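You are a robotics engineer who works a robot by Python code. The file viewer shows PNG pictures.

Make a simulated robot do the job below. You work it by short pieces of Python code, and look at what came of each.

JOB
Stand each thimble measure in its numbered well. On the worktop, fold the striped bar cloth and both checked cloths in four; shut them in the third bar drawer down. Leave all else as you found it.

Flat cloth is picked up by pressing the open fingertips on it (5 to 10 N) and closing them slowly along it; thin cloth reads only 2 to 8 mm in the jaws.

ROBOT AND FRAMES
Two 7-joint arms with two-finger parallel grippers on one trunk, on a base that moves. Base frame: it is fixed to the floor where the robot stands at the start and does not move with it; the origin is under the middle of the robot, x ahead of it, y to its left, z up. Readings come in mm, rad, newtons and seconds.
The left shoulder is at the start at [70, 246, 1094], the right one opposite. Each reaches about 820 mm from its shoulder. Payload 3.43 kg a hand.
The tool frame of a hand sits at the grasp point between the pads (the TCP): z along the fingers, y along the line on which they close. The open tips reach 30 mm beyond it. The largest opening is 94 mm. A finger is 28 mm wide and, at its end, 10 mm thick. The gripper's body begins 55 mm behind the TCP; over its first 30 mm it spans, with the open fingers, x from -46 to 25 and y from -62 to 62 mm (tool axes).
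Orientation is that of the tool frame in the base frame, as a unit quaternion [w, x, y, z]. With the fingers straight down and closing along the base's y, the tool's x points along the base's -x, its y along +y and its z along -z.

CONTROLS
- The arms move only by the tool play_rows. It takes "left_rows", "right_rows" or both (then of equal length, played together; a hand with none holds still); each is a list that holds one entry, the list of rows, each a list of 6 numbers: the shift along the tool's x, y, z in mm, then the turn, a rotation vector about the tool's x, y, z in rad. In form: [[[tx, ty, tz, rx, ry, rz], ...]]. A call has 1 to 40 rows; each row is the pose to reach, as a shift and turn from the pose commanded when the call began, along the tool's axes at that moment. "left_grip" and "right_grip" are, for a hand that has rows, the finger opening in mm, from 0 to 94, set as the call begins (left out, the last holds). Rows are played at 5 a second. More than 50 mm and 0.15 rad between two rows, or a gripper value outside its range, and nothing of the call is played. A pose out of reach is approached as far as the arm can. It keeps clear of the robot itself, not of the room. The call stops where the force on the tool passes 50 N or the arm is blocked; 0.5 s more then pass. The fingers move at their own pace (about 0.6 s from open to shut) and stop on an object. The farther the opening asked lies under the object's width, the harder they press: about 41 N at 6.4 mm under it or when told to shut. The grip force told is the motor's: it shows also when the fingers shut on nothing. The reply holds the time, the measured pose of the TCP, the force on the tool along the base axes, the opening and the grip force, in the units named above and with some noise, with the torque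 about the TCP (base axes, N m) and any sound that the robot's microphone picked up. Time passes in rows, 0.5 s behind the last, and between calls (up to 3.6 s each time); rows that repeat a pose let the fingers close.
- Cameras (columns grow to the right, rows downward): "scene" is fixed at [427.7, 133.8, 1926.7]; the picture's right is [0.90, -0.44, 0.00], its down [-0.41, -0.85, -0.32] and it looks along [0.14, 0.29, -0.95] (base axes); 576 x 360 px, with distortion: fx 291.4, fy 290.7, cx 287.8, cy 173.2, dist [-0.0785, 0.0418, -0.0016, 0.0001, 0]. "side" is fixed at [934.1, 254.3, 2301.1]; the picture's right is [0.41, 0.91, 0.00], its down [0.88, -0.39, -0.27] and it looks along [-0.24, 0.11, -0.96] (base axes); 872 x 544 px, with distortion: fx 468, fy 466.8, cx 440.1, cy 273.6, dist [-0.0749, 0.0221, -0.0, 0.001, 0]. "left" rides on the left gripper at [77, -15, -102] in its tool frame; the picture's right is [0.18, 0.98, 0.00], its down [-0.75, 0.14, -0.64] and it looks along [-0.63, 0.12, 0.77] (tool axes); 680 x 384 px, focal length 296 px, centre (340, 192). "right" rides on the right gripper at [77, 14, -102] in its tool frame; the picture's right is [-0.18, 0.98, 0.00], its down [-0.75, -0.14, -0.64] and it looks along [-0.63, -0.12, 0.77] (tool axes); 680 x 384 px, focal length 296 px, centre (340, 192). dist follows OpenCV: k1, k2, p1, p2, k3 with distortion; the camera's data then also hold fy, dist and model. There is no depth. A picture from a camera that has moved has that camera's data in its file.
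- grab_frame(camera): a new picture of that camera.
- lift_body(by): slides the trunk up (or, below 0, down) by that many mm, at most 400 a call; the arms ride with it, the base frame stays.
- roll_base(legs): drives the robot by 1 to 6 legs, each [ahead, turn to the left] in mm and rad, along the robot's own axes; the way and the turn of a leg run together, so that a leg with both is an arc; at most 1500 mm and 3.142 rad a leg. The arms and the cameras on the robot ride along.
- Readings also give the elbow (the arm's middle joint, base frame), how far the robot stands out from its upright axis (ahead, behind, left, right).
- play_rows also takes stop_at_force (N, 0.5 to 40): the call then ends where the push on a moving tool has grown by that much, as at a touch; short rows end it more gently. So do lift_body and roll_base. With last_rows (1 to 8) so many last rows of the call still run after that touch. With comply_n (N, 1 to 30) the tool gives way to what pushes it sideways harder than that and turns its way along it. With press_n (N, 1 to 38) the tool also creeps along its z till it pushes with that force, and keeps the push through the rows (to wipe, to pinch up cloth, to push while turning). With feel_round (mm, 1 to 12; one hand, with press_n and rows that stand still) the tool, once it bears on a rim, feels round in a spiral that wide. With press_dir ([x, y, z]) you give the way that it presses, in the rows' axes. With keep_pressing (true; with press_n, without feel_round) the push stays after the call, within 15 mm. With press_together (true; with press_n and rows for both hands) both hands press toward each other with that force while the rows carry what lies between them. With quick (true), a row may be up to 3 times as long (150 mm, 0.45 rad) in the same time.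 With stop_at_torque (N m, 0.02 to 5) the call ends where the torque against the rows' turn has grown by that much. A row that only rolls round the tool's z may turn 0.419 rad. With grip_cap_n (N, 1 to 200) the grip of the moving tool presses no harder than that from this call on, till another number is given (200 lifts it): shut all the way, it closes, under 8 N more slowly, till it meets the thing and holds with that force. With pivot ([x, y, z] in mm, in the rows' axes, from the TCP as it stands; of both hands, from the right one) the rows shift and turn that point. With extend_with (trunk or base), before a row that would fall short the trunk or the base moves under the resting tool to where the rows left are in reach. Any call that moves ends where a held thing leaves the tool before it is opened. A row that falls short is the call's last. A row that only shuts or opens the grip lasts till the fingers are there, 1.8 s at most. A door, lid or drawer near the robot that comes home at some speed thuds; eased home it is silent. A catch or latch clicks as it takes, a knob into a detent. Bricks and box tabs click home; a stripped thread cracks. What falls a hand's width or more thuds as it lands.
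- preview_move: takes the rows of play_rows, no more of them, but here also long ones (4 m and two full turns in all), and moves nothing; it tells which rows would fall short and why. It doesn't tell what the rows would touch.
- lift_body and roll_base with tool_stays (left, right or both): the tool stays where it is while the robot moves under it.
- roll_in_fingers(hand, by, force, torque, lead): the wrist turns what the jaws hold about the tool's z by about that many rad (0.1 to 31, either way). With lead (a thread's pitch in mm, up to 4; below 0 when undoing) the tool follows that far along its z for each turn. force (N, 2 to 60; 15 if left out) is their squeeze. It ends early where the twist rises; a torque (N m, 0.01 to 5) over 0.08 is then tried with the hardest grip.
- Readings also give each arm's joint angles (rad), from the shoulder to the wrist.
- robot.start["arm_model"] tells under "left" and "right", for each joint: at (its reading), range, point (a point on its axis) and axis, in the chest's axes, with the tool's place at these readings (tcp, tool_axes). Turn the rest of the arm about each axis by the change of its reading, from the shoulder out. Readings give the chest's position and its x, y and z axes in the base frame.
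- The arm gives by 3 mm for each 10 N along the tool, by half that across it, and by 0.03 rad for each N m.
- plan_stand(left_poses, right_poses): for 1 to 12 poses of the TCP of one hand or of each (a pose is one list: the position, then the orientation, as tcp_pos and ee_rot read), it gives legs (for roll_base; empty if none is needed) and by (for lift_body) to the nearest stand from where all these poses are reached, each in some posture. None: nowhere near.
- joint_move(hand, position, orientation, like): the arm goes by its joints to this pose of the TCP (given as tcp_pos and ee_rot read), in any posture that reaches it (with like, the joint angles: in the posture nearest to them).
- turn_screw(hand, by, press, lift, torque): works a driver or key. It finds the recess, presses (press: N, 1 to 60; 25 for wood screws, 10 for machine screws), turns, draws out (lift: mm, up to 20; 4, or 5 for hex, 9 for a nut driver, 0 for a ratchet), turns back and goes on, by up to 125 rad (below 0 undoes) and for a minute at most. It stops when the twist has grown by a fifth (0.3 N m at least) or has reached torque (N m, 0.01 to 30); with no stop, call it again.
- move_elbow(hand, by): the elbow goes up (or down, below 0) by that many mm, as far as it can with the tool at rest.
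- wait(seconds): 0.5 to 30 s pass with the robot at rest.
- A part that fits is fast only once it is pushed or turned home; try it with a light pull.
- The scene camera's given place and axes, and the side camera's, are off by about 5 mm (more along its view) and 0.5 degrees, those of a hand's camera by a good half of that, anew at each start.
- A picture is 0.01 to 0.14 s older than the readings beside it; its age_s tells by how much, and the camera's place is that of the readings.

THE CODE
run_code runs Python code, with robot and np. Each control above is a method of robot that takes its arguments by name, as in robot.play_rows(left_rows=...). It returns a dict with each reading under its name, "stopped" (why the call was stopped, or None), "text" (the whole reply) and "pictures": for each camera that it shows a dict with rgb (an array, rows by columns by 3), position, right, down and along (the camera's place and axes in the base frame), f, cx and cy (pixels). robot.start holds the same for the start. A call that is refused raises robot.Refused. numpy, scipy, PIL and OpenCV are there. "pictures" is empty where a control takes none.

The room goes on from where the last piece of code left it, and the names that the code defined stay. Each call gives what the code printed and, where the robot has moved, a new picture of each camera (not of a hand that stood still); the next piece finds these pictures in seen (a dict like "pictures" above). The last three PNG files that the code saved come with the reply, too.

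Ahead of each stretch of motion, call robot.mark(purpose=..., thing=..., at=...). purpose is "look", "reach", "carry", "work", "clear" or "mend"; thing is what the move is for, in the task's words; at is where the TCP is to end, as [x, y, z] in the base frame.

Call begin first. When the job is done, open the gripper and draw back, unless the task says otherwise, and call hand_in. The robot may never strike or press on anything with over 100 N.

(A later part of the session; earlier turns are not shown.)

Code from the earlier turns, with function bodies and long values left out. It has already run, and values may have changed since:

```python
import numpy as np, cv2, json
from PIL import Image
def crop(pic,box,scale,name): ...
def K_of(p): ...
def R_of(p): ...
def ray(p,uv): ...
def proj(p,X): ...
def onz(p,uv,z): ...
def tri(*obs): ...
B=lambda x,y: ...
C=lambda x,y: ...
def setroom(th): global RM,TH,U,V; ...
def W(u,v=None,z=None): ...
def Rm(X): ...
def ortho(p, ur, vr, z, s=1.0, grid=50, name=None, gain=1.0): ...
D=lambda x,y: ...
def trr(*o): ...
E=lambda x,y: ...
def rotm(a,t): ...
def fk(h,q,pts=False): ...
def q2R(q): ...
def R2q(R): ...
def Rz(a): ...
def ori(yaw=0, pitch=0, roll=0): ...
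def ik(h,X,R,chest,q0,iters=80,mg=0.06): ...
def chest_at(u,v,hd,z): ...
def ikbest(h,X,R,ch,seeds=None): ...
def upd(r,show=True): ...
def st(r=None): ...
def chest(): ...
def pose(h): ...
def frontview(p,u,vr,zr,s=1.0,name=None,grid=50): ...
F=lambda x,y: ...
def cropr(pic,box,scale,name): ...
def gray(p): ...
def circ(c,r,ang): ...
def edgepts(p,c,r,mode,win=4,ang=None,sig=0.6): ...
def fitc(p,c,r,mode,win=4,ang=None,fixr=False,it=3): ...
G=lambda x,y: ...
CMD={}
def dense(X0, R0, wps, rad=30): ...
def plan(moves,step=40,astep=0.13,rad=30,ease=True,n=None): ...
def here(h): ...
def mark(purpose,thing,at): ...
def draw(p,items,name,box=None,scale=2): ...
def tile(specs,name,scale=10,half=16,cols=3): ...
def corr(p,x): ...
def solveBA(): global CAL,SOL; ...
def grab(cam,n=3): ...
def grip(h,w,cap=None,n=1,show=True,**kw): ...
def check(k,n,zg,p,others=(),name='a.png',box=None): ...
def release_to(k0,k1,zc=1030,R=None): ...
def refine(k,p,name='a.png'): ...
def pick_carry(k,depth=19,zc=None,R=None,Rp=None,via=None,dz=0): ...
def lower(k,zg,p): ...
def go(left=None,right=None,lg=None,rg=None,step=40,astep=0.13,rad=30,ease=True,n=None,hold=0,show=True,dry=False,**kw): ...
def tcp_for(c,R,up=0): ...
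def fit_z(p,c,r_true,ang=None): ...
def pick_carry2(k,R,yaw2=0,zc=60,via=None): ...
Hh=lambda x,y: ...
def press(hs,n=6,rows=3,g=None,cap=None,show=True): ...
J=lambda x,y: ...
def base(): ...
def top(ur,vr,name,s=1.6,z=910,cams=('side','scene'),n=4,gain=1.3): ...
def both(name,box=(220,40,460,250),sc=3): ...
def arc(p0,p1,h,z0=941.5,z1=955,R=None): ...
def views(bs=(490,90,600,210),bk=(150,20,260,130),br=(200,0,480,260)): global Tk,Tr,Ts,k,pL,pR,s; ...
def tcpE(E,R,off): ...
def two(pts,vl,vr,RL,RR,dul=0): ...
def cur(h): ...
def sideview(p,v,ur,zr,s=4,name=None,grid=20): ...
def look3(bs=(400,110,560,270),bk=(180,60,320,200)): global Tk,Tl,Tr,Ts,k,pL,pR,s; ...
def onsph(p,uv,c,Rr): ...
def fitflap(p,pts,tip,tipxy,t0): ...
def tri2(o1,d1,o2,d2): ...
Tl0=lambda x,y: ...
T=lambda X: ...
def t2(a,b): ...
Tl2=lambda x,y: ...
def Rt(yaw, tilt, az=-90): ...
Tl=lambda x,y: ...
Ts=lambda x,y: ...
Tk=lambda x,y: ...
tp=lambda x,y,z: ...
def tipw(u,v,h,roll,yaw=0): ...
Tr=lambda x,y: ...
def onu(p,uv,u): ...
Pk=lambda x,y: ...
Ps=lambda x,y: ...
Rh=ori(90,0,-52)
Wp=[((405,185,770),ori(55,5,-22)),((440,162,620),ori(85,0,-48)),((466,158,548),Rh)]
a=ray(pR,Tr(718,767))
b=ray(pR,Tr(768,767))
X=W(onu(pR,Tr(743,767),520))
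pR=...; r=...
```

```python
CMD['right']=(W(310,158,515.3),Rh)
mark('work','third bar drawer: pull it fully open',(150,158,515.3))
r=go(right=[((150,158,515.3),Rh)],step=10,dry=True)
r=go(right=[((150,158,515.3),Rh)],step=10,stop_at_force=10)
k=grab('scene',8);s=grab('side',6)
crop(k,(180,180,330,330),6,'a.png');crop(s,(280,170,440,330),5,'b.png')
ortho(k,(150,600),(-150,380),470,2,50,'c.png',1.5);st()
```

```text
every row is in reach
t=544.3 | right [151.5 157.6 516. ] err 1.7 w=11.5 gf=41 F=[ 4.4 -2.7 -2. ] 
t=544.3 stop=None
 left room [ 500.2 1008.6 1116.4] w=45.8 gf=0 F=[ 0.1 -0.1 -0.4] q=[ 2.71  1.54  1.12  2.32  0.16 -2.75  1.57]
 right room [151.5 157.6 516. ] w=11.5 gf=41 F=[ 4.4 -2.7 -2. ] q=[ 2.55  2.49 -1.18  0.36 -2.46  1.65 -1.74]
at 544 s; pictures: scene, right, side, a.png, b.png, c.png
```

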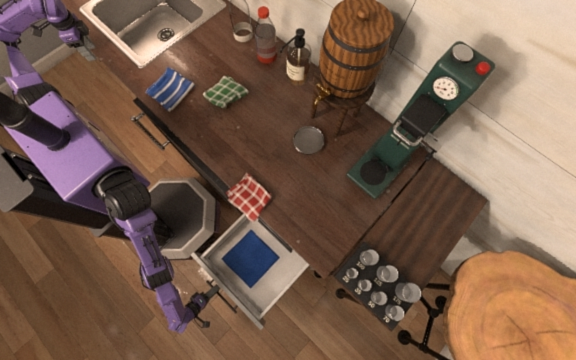

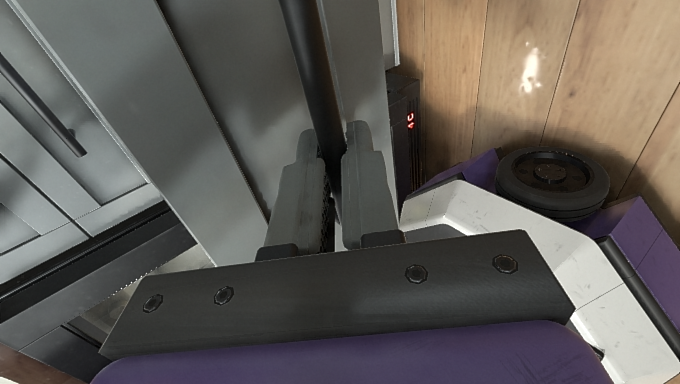

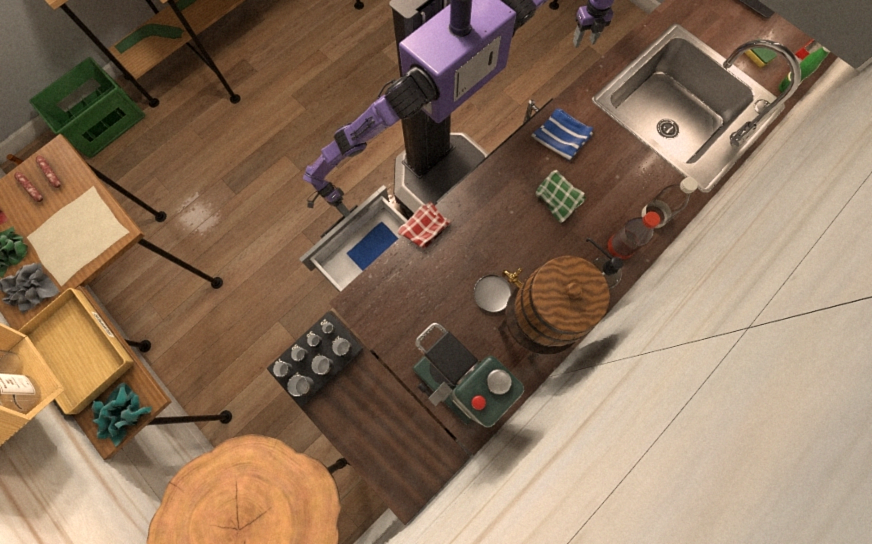

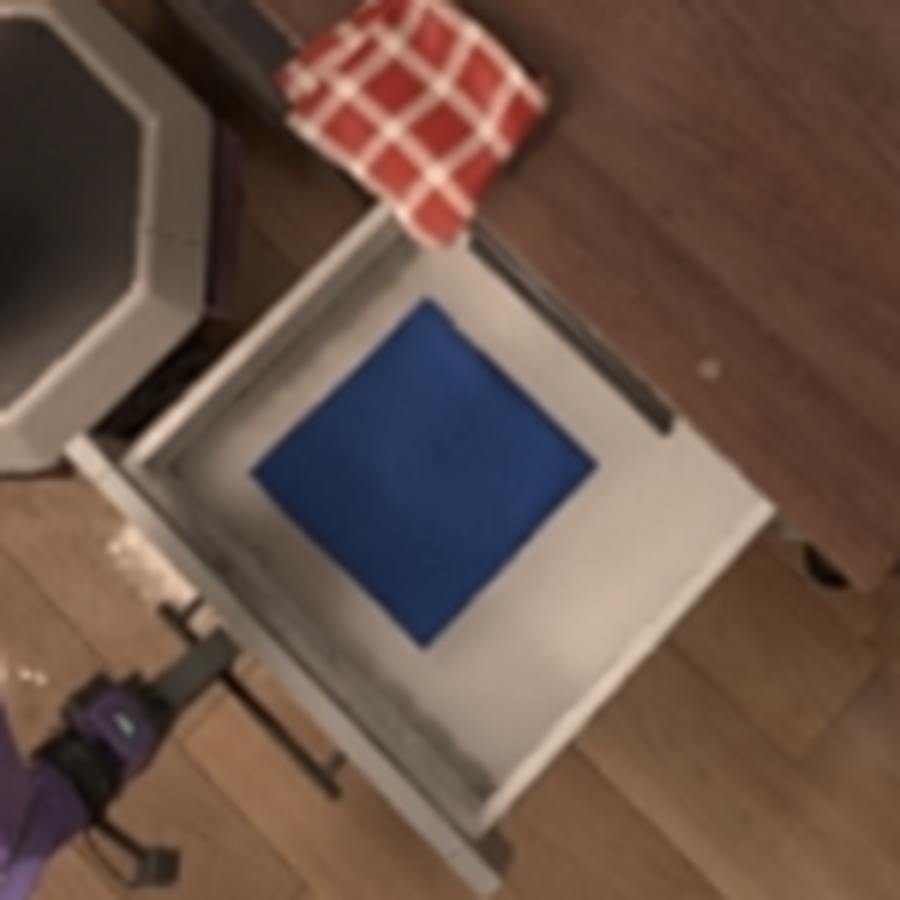

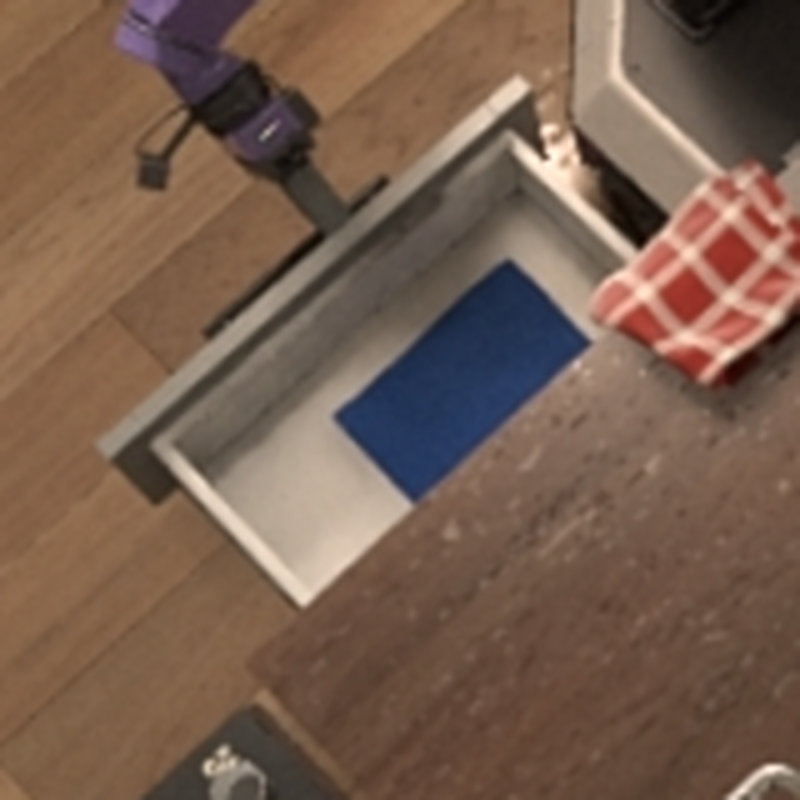

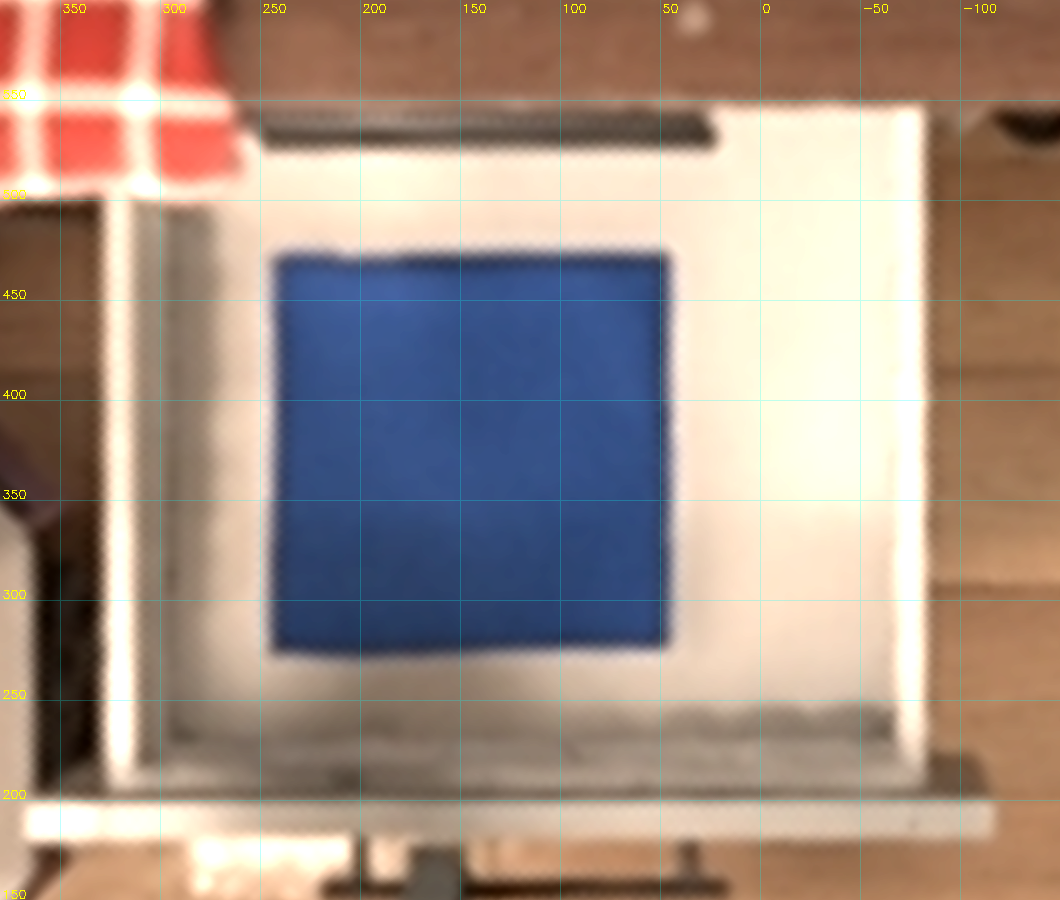

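```python
Tk=lambda x,y:(180+x/6-.5,180+y/6-.5);Ts=lambda x,y:(280+x/5-.5,170+y/5-.5)
for n,a,b in [('blue FL',(250,472),(511,258)),('blue FR',(425,651),(333,414)),('floor FL',(180,468),(520,190)),('floor FR',(480,790),(208,478)),('wall top FL',(130,465),(510,130)),('wall top FR',(482,832),(155,442)),('front top L',(66,448),(521,74)),('front top R',(488,897),(97,447))]:
    print(n,trr((k,Tk(*a)),(s,Ts(*b))))
print('blue back',Rm(onz(k,Tk(428,297),470)),Rm(onz(k,Tk(598,464),470)))
```

```text
blue FL (array([273.6, 246.4, 463.4]), [0.5, 0.5])
blue FR (array([278. ,  45.7, 478.9]), [1.2, 1.2])
floor FL (array([237.2, 289.5, 473.1]), [2.5, 2.5])
floor FR (array([228.4, -60.4, 429.8]), [1.3, 1.3])
wall top FL (array([223. , 302.8, 550.1]), [3.0, 3.0])
wall top FR (array([230.4, -75.8, 567.2]), [1.1, 1.1])
front top L (array([200.6, 340.4, 569.6]), [0.9, 0.9])
front top R (array([ 203.6, -110. ,  571.5]), [0.0, 0.0])
blue back [473.  242.1 470. ] [473.6  46.9 470. ]
at 544 s; pictures: none, as the robot has not moved
```

```python
mark('clear','third bar drawer: let go of the handle',(170,150,700))
grip('right',32,n=1)
Wp=[((128,158,536),Rh),((122,155,620),Rh),((190,135,720),ori(88,0,-52))]
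r=go(right=Wp,dry=True)
if 'every row' in r['text']:
    r=go(right=Wp,step=35)
    pD=grab('right',4);k=grab('scene',4);s=grab('side',4)
    Image.fromarray(np.ascontiguousarray(pD['rgb'][::-1,::-1])).resize((1360,768),Image.BICUBIC).save('c.png')
    st()
```

```text
grip right t=545.7 None [151.8 157.5 516. ] 31.7 0.0 [1.1 2.8 1.9]
every row is in reach
t=547.9 | right [189.1 136.  720.6] err 1.4 w=31.7 gf=0 F=[0.9 2.3 2. ] 
t=547.9 stop=None
 left room [ 499.9 1009.7 1115.9] w=45.8 gf=0 F=[ 0.2 -1.  -0.4] q=[ 2.71  1.54  1.12  2.32  0.16 -2.75  1.57]
 right room [189.1 136.  720.6] w=31.7 gf=0 F=[0.9 2.3 2. ] q=[ 1.94  1.57 -1.07  1.63 -2.18  1.96 -2.24]
at 548 s; pictures: scene, right, side, c.png
```

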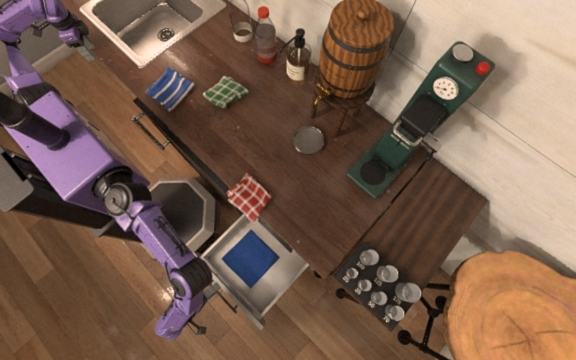

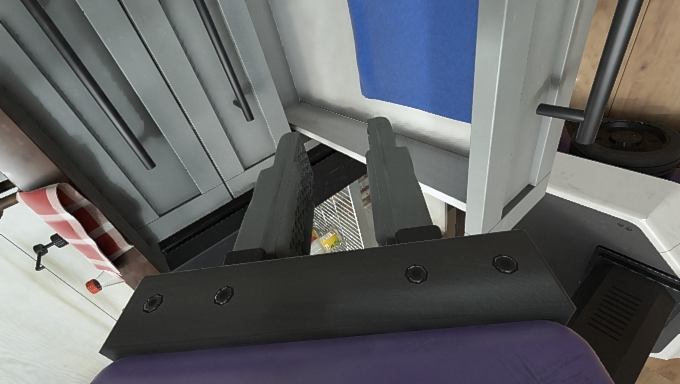

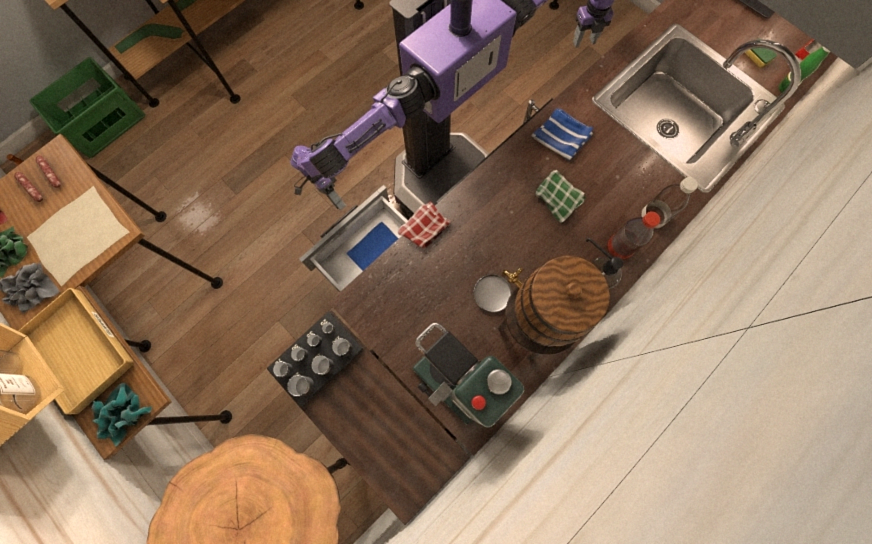

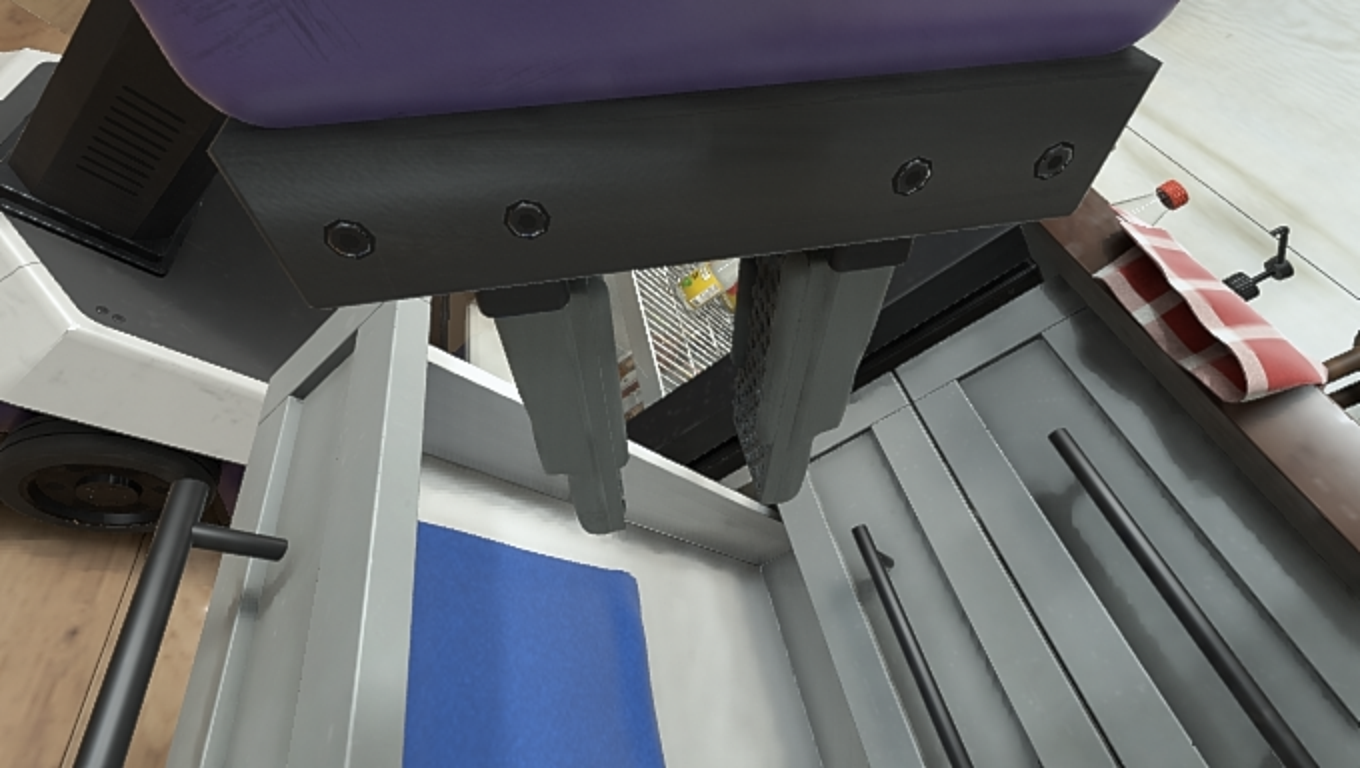

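```python
def onv(p,uv,v):
    d=ray(p,uv)@RM;o=np.array(p['position'])@RM;return (o+d*(v-o[1])/d[1]).round(1)
print('blue BL',trr((pD,Tr(634,574)),(k,Tk(428,297))))
for v in (290,295,300): print('floor BL',onv(pD,Tr(762,566),v),'floor left',onv(pD,Tr(422,453),v),'wall top',onv(pD,Tr(428,362),v),onv(pD,Tr(778,522),v))
for u in (500,508,516): print('bottom layer',u,onu(pD,Tr(1093,277),u),onu(pD,Tr(1160,335),u),onu(pD,Tr(1228,402),u))
for u in (482,488): print('top layer',u,onu(pD,Tr(1115,220),u),onu(pD,Tr(1190,300),u),onu(pD,Tr(1245,375),u))
cropr(pD,(0,170,150,300),7,'a.png')
```

```text
blue BL (array([472.4, 242.2, 478. ]), [1.6, 1.6])
floor BL [697.1 290.  482.2] floor left [278.6 290.  478.8] wall top [233.1 290.  552.5] [612.5 290.  553.5]
floor BL [710.2 295.  476. ] floor left [282.5 295.  472.5] wall top [236.  295.  547.7] [623.8 295.  548.8]
floor BL [723.3 300.  469.7] floor left [286.4 300.  466.1] wall top [239. 300. 543.] [635.  300.  544.1]
bottom layer 500 [500.  290.9 864.4] [500.  235.5 868.4] [500.  185.  869.1]
bottom layer 508 [508.  295.5 866.3] [508.  239.  870.4] [508.  187.5 871.1]
bottom layer 516 [516.  300.1 868.2] [516.  242.5 872.3] [516.  189.9 873.1]
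top layer 482 [482.  308.2 890.4] [482.  238.  886.2] [482.  188.2 878.4]
top layer 488 [488.  312.  892.3] [488.  240.8 888. ] [488.  190.2 880.1]
at 548 s; pictures: a.png
```

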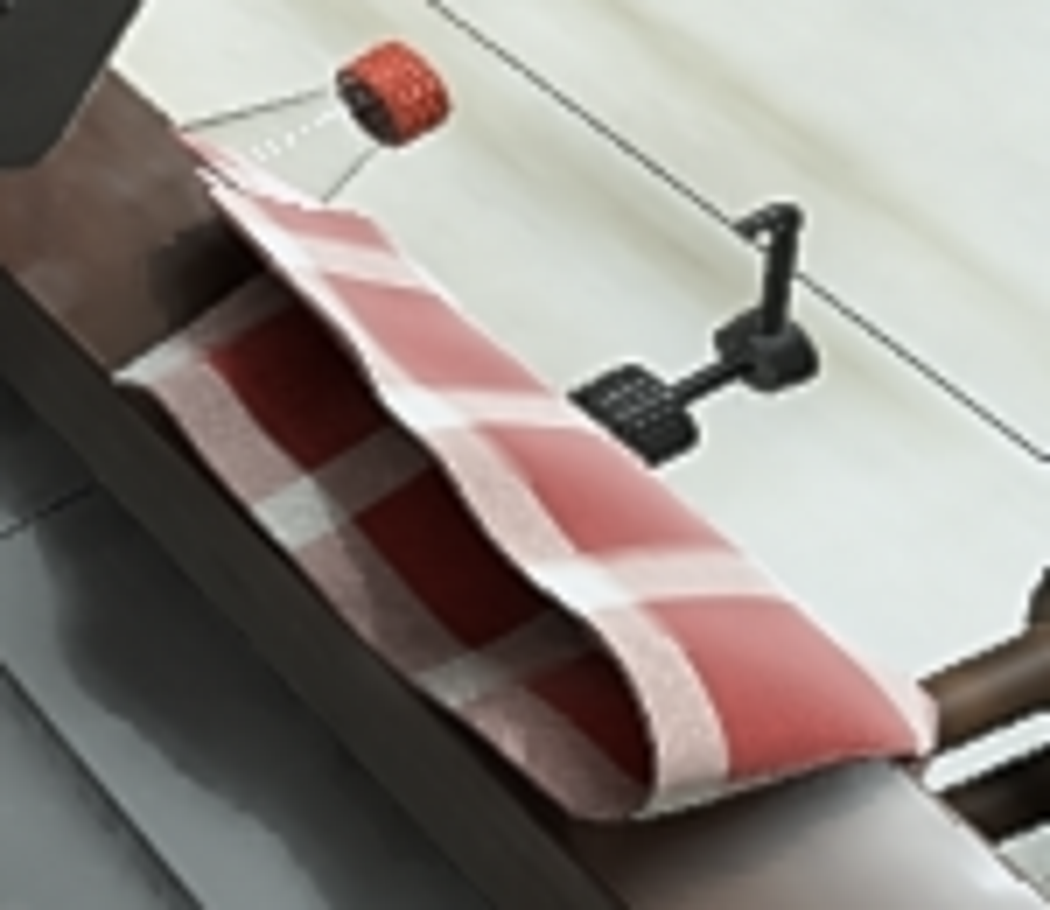

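```python
Rc=ori(98,0,-88);dc=Rc[:,2]@RM
def tipc(u,v,z,R=None):
    R=Rc if R is None else R
    return (np.array([u,v,z],float)-30*(R[:,2]@RM),R)
Wp=[((300,175,835),ori(95,0,-72)),tipc(462,246,900)]
r=go(right=Wp+[tipc(516,252,900),tipc(500,252,935),tipc(515,252,913)],dry=True)
if 'every row' in r['text']:
    mark('reach','red checked cloth: overhanging edge',tipc(515,252,913)[0])
    r=go(right=Wp,rg=94)
    pR=grab('right',4)
    Image.fromarray(np.ascontiguousarray(pR['rgb'][::-1,::-1])).resize((1360,768),Image.BICUBIC).save('c.png');st()
```

```text
every row is in reach
t=550.4 | right [432.4 241.6 901.2] err 0.3 w=93.8 gf=0 F=[0.6 3.5 3.6] 
t=550.4 stop=None
 left room [ 500.  1009.6 1116. ] w=45.8 gf=0 F=[ 0.4 -0.8 -0.5] q=[ 2.71  1.54  1.12  2.32  0.16 -2.75  1.57]
 right room [432.4 241.6 901.2] w=93.8 gf=0 F=[0.6 3.5 3.6] q=[ 2.61  1.   -1.3   2.31 -2.45  2.3  -2.64]
at 550 s; pictures: scene, right, side, c.png
```

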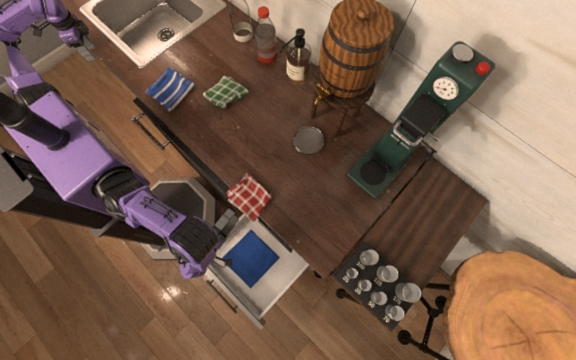

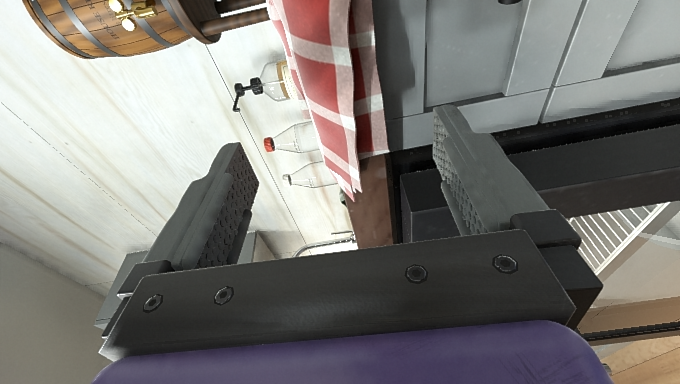

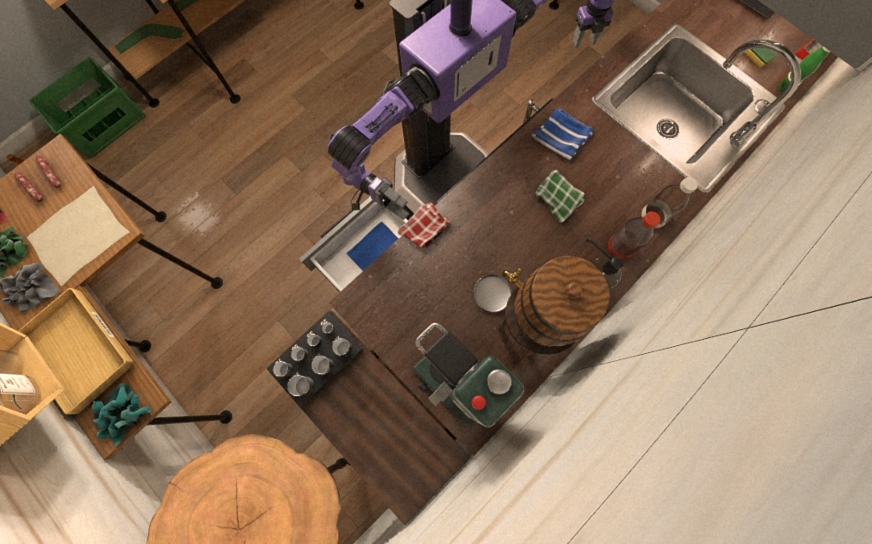

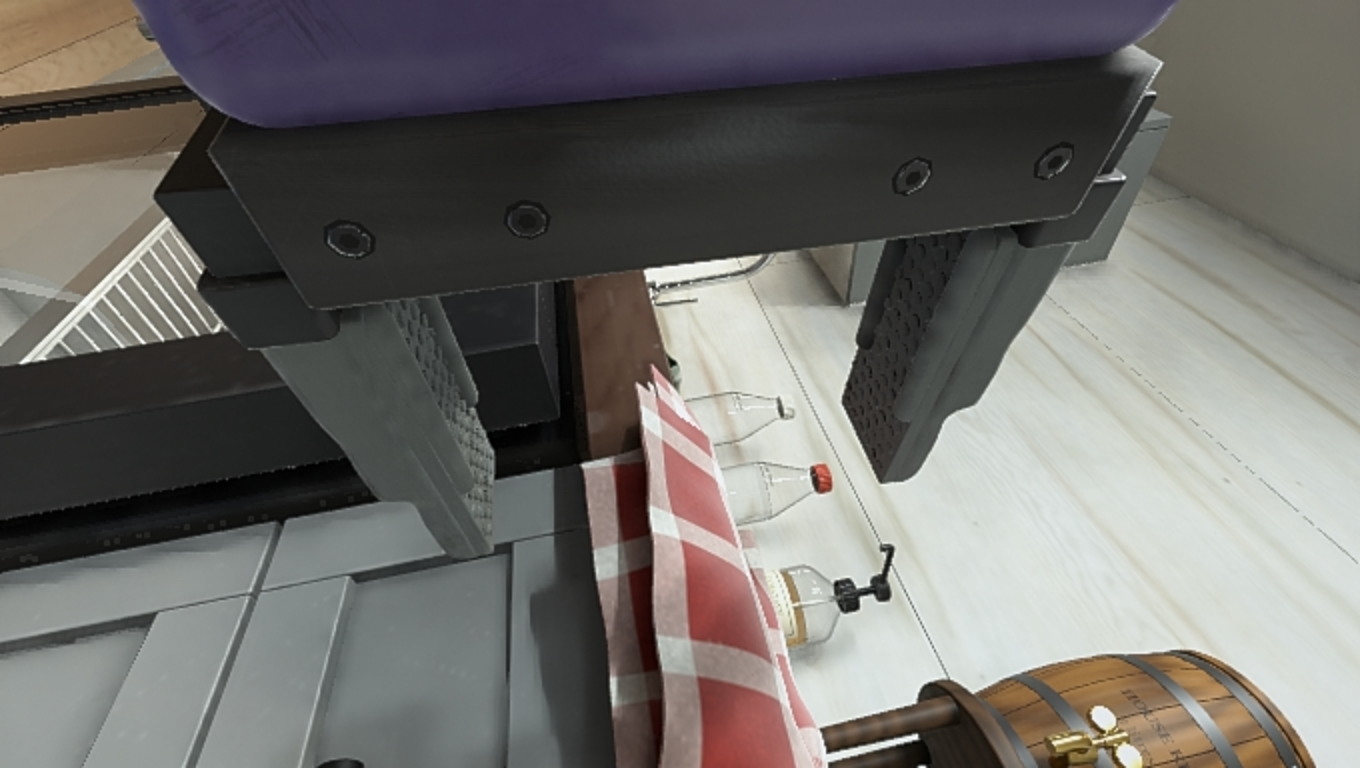

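```python
print('bottom corner',trr((pR,Tr(582,464)),(pD,Tr(1093,277))))
ta=lambda x,y:(150-x/7-.5,300-y/7-.5)
print('bottom stripe1',trr((pR,Tr(595,563)),(pD,ta(272,535))),'stripe2',trr((pR,Tr(609,691)),(pD,ta(440,712))))
print('top stripe1',trr((pR,Tr(650,520)),(pD,ta(392,415))),'stripe2',trr((pR,Tr(659,653)),(pD,ta(550,585))))
print('edge top/bottom',onu(pR,Tr(645,275),520.5),onu(pR,Tr(574,285),520.5),onu(pR,Tr(580,440),520.5),'door top',onu(pR,Tr(540,345),493))
```

```text
bottom corner (array([512.3, 298.6, 867.8]), [0.7, 0.7])
bottom stripe1 (array([515. , 257.7, 869.2]), [0.8, 0.8]) stripe2 (array([519.6, 218.6, 869.8]), [1.6, 1.6])
top stripe1 (array([496.1, 257.3, 889.4]), [0.2, 0.2]) stripe2 (array([493.9, 217.3, 886.2]), [0.7, 0.7])
edge top/bottom [520.5 435.  909.6] [520.5 436.4 870.1] [520.5 319.5 866.9] door top [493.  350.4 857.2]
at 550 s; pictures: none, as the robot has not moved
```

```python
Rc=ori(94,0,-90)
Wp=[tipc(495,262,900),tipc(517.8,268,901)]
Wq=[tipc(517.8,268,917.5),tipc(509,267,923),tipc(499,263,931),tipc(495,258,942)]
r=go(right=Wp+Wq+[tipc(516,250,948),tipc(516,250,912)],dry=True,step=10,rad=3)
if 'every row' in r['text']:
    r=go(right=Wp,step=15,rad=10,stop_at_force=8)
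    pA=grab('right',2)
    mark('work','red checked cloth: scoop up the drooping layer',Wq[-1][0])
    r=go(right=Wq,step=5,rad=3,stop_at_force=8)
    pR=grab('right',4)
    a=np.rot90(pA['rgb'][0:260,220:500],-1);b=np.rot90(pR['rgb'][0:260,220:500],-1)
    Image.fromarray(np.hstack([a,b])).resize((1560,840),Image.BICUBIC).save('c.png');st()
```

```text
every row is in reach
t=553.4 | right [488.  266.3 900.5] err 0.7 w=93.8 gf=0 F=[0.4 3.4 3.1] 
t=556.2 | right [465.4 256.3 941.3] err 0.9 w=93.8 gf=0 F=[0.5 3.8 3.6] 
t=556.2 stop=None
 left room [ 500.  1009.7 1115.9] w=45.8 gf=0 F=[ 0.1 -0.8 -0.5] q=[ 2.71  1.54  1.12  2.32  0.16 -2.75  1.57]
 right room [465.4 256.3 941.3] w=93.8 gf=0 F=[0.5 3.8 3.6] q=[ 2.68  0.84 -1.26  2.47 -2.31  2.28 -2.61]
at 556 s; pictures: scene, right, side, c.png
```

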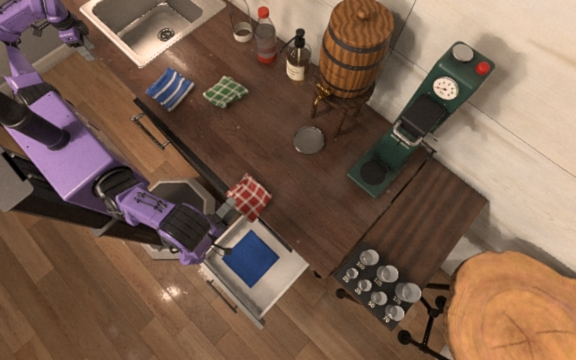

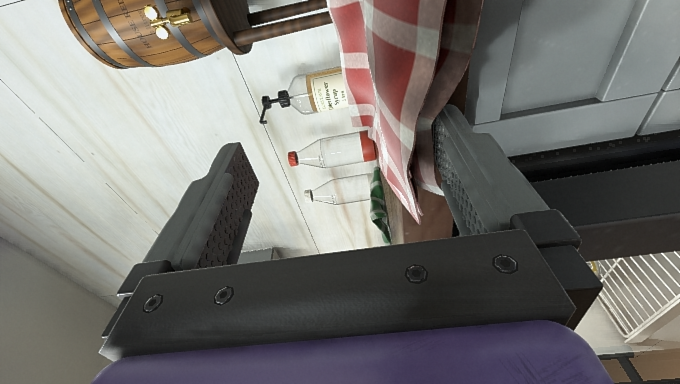

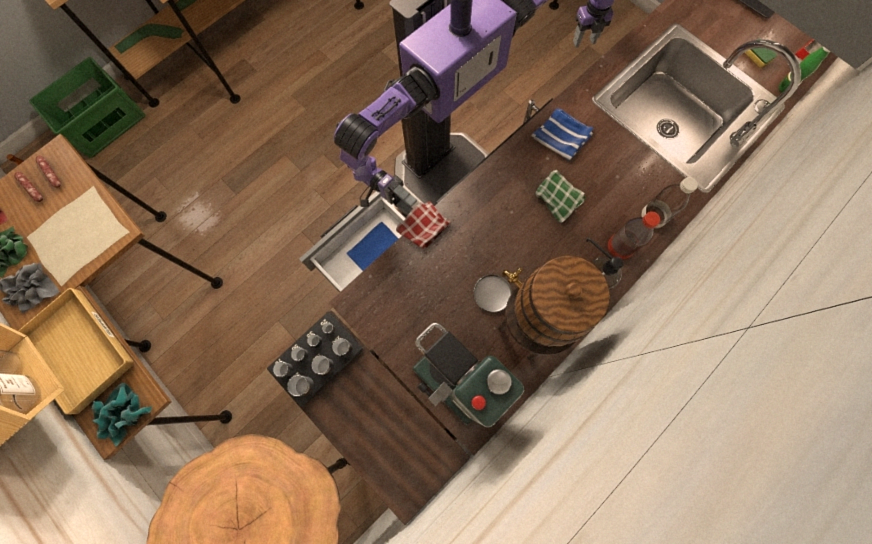

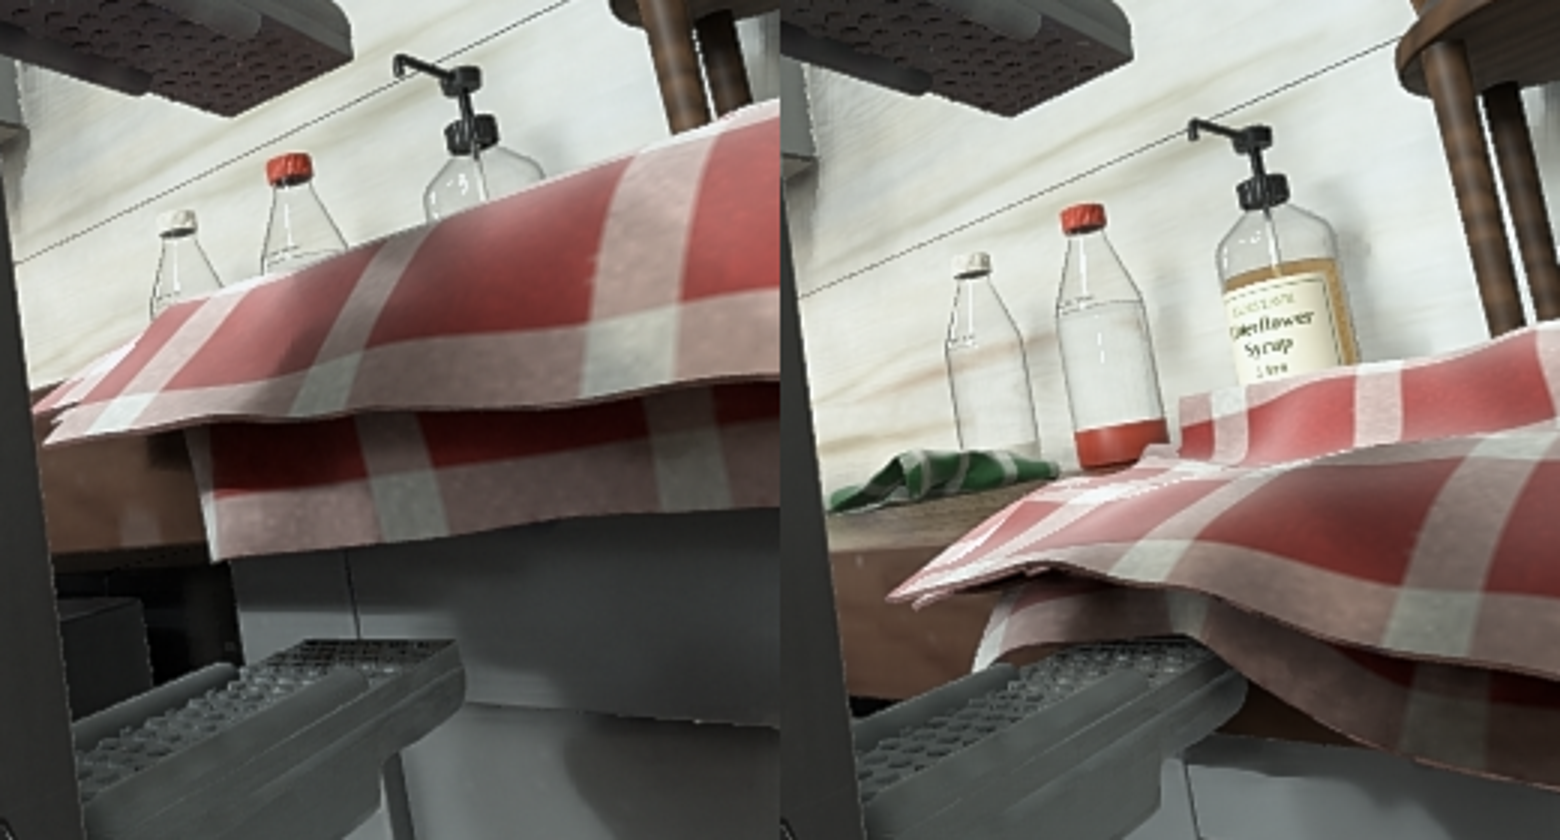

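```python
Wq=[tipc(489,255,949),tipc(485,253,955)]
r=go(right=Wq,step=5,rad=3)
pR=grab('right',4)
b=np.rot90(pR['rgb'][0:260,300:560],-1)
Image.fromarray(np.ascontiguousarray(b)).resize((1040,1040),Image.BICUBIC).save('c.png');st()
```

```text
t=557.6 | right [455.5 250.6 954.4] err 0.8 w=93.8 gf=0 F=[0.  4.4 3.7] 
t=557.6 stop=None
 left room [ 500.  1009.9 1115.9] w=45.8 gf=0 F=[ 0.4 -0.9 -0.4] q=[ 2.71  1.54  1.12  2.32  0.16 -2.75  1.57]
 right room [455.5 250.6 954.4] w=93.8 gf=0 F=[0.  4.4 3.7] q=[ 2.71  0.8  -1.34  2.48 -2.38  2.32 -2.6 ]
at 558 s; pictures: scene, right, side, c.png
```

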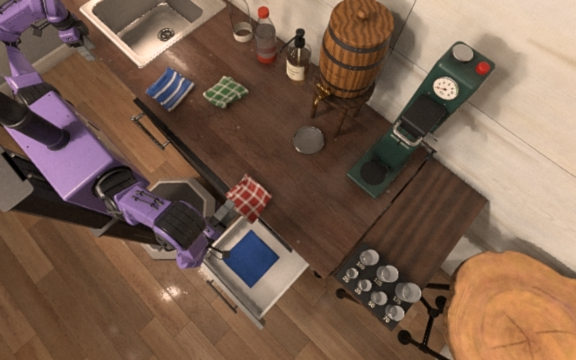

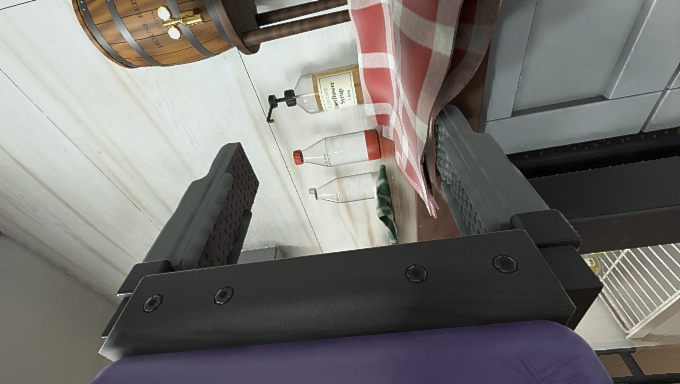

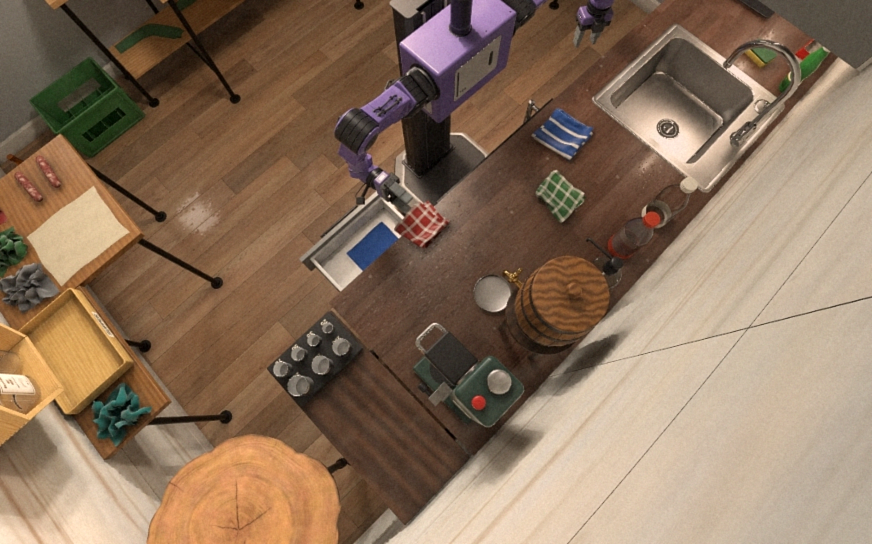

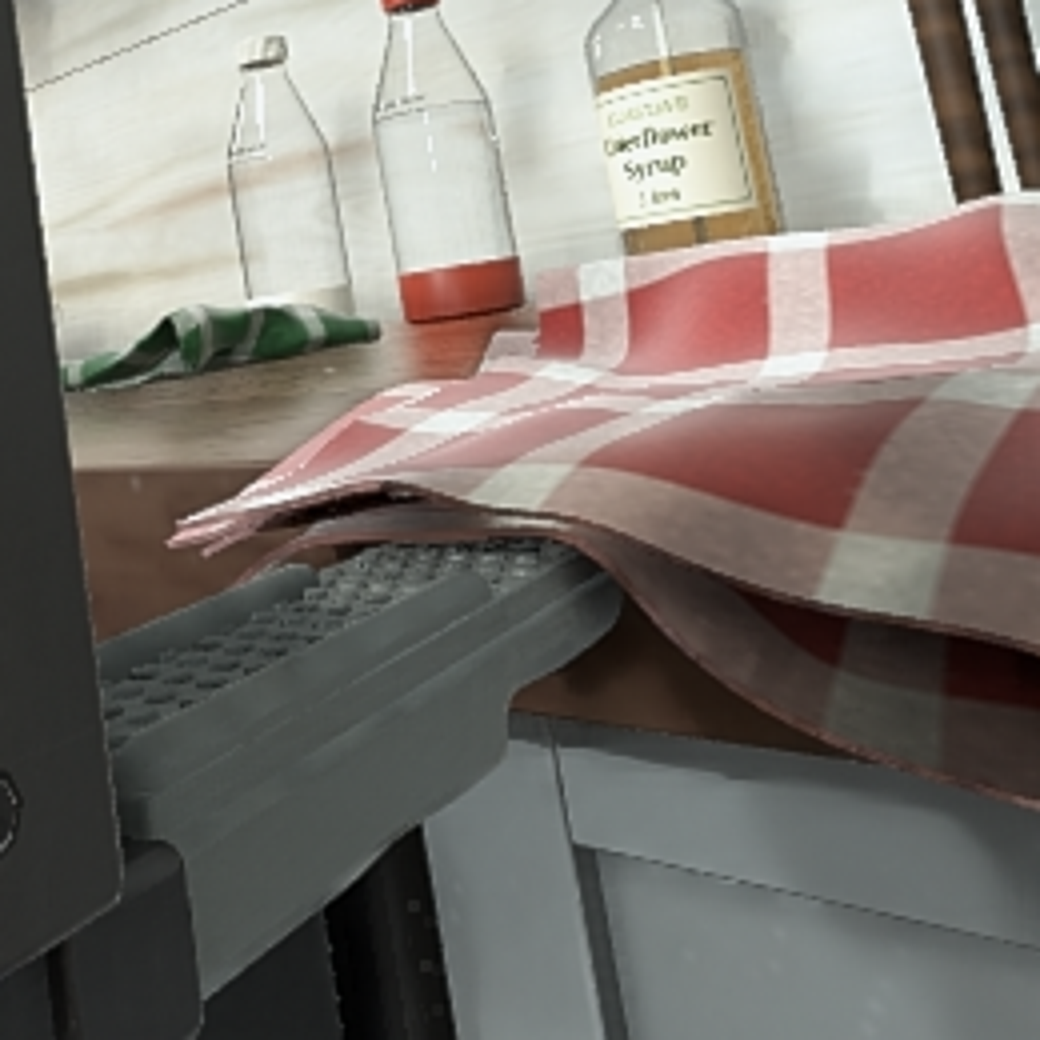

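```python
mark('reach','red checked cloth: clamp all four layers',tipc(516.5,251,913)[0])
r=go(right=[tipc(516.5,251,954)],step=6)
pA=grab('right',3)
r=go(right=[tipc(516.5,251,938)],rg=62,n=1,ease=False)
r=go(right=[tipc(516.5,251,922)],rg=30,n=1,ease=False)
pB=grab('right',2)
r=go(right=[tipc(516.5,251,912)],rg=0,n=1,ease=False,hold=3,grip_cap_n=30)
pR=grab('right',3)
Image.fromarray(np.hstack([np.rot90(q['rgb'][0:260,230:510],-1) for q in (pA,pB,pR)])).resize((1950,700),Image.BICUBIC).save('c.png')
s=grab('side',4);k=grab('scene',4)
Image.fromarray(np.hstack([ortho(q,(440,660),(150,390),910,2.6,50,None,g) for q,g in ((s,1.3),(k,1.3))])).save('b.png')
```

```text
t=559.5 | right [485.4 249.1 954.1] err 1.2 w=93.8 gf=0 F=[-3.7  4.7  3.8] 
t=560.4 | right [485.2 248.5 937.8] err 1.4 w=61.8 gf=0 F=[-2.5  3.7  4.6] 
t=561.4 | right [485.2 248.3 921.7] err 1.6 w=29.8 gf=0 F=[-3.   4.   4.8] 
t=563.1 | right [485.1 248.6 911.4] err 1.6 w=6.4 gf=25 F=[-2.4  3.3  4.6]
at 563 s; pictures: scene, right, side, c.png, b.png
```

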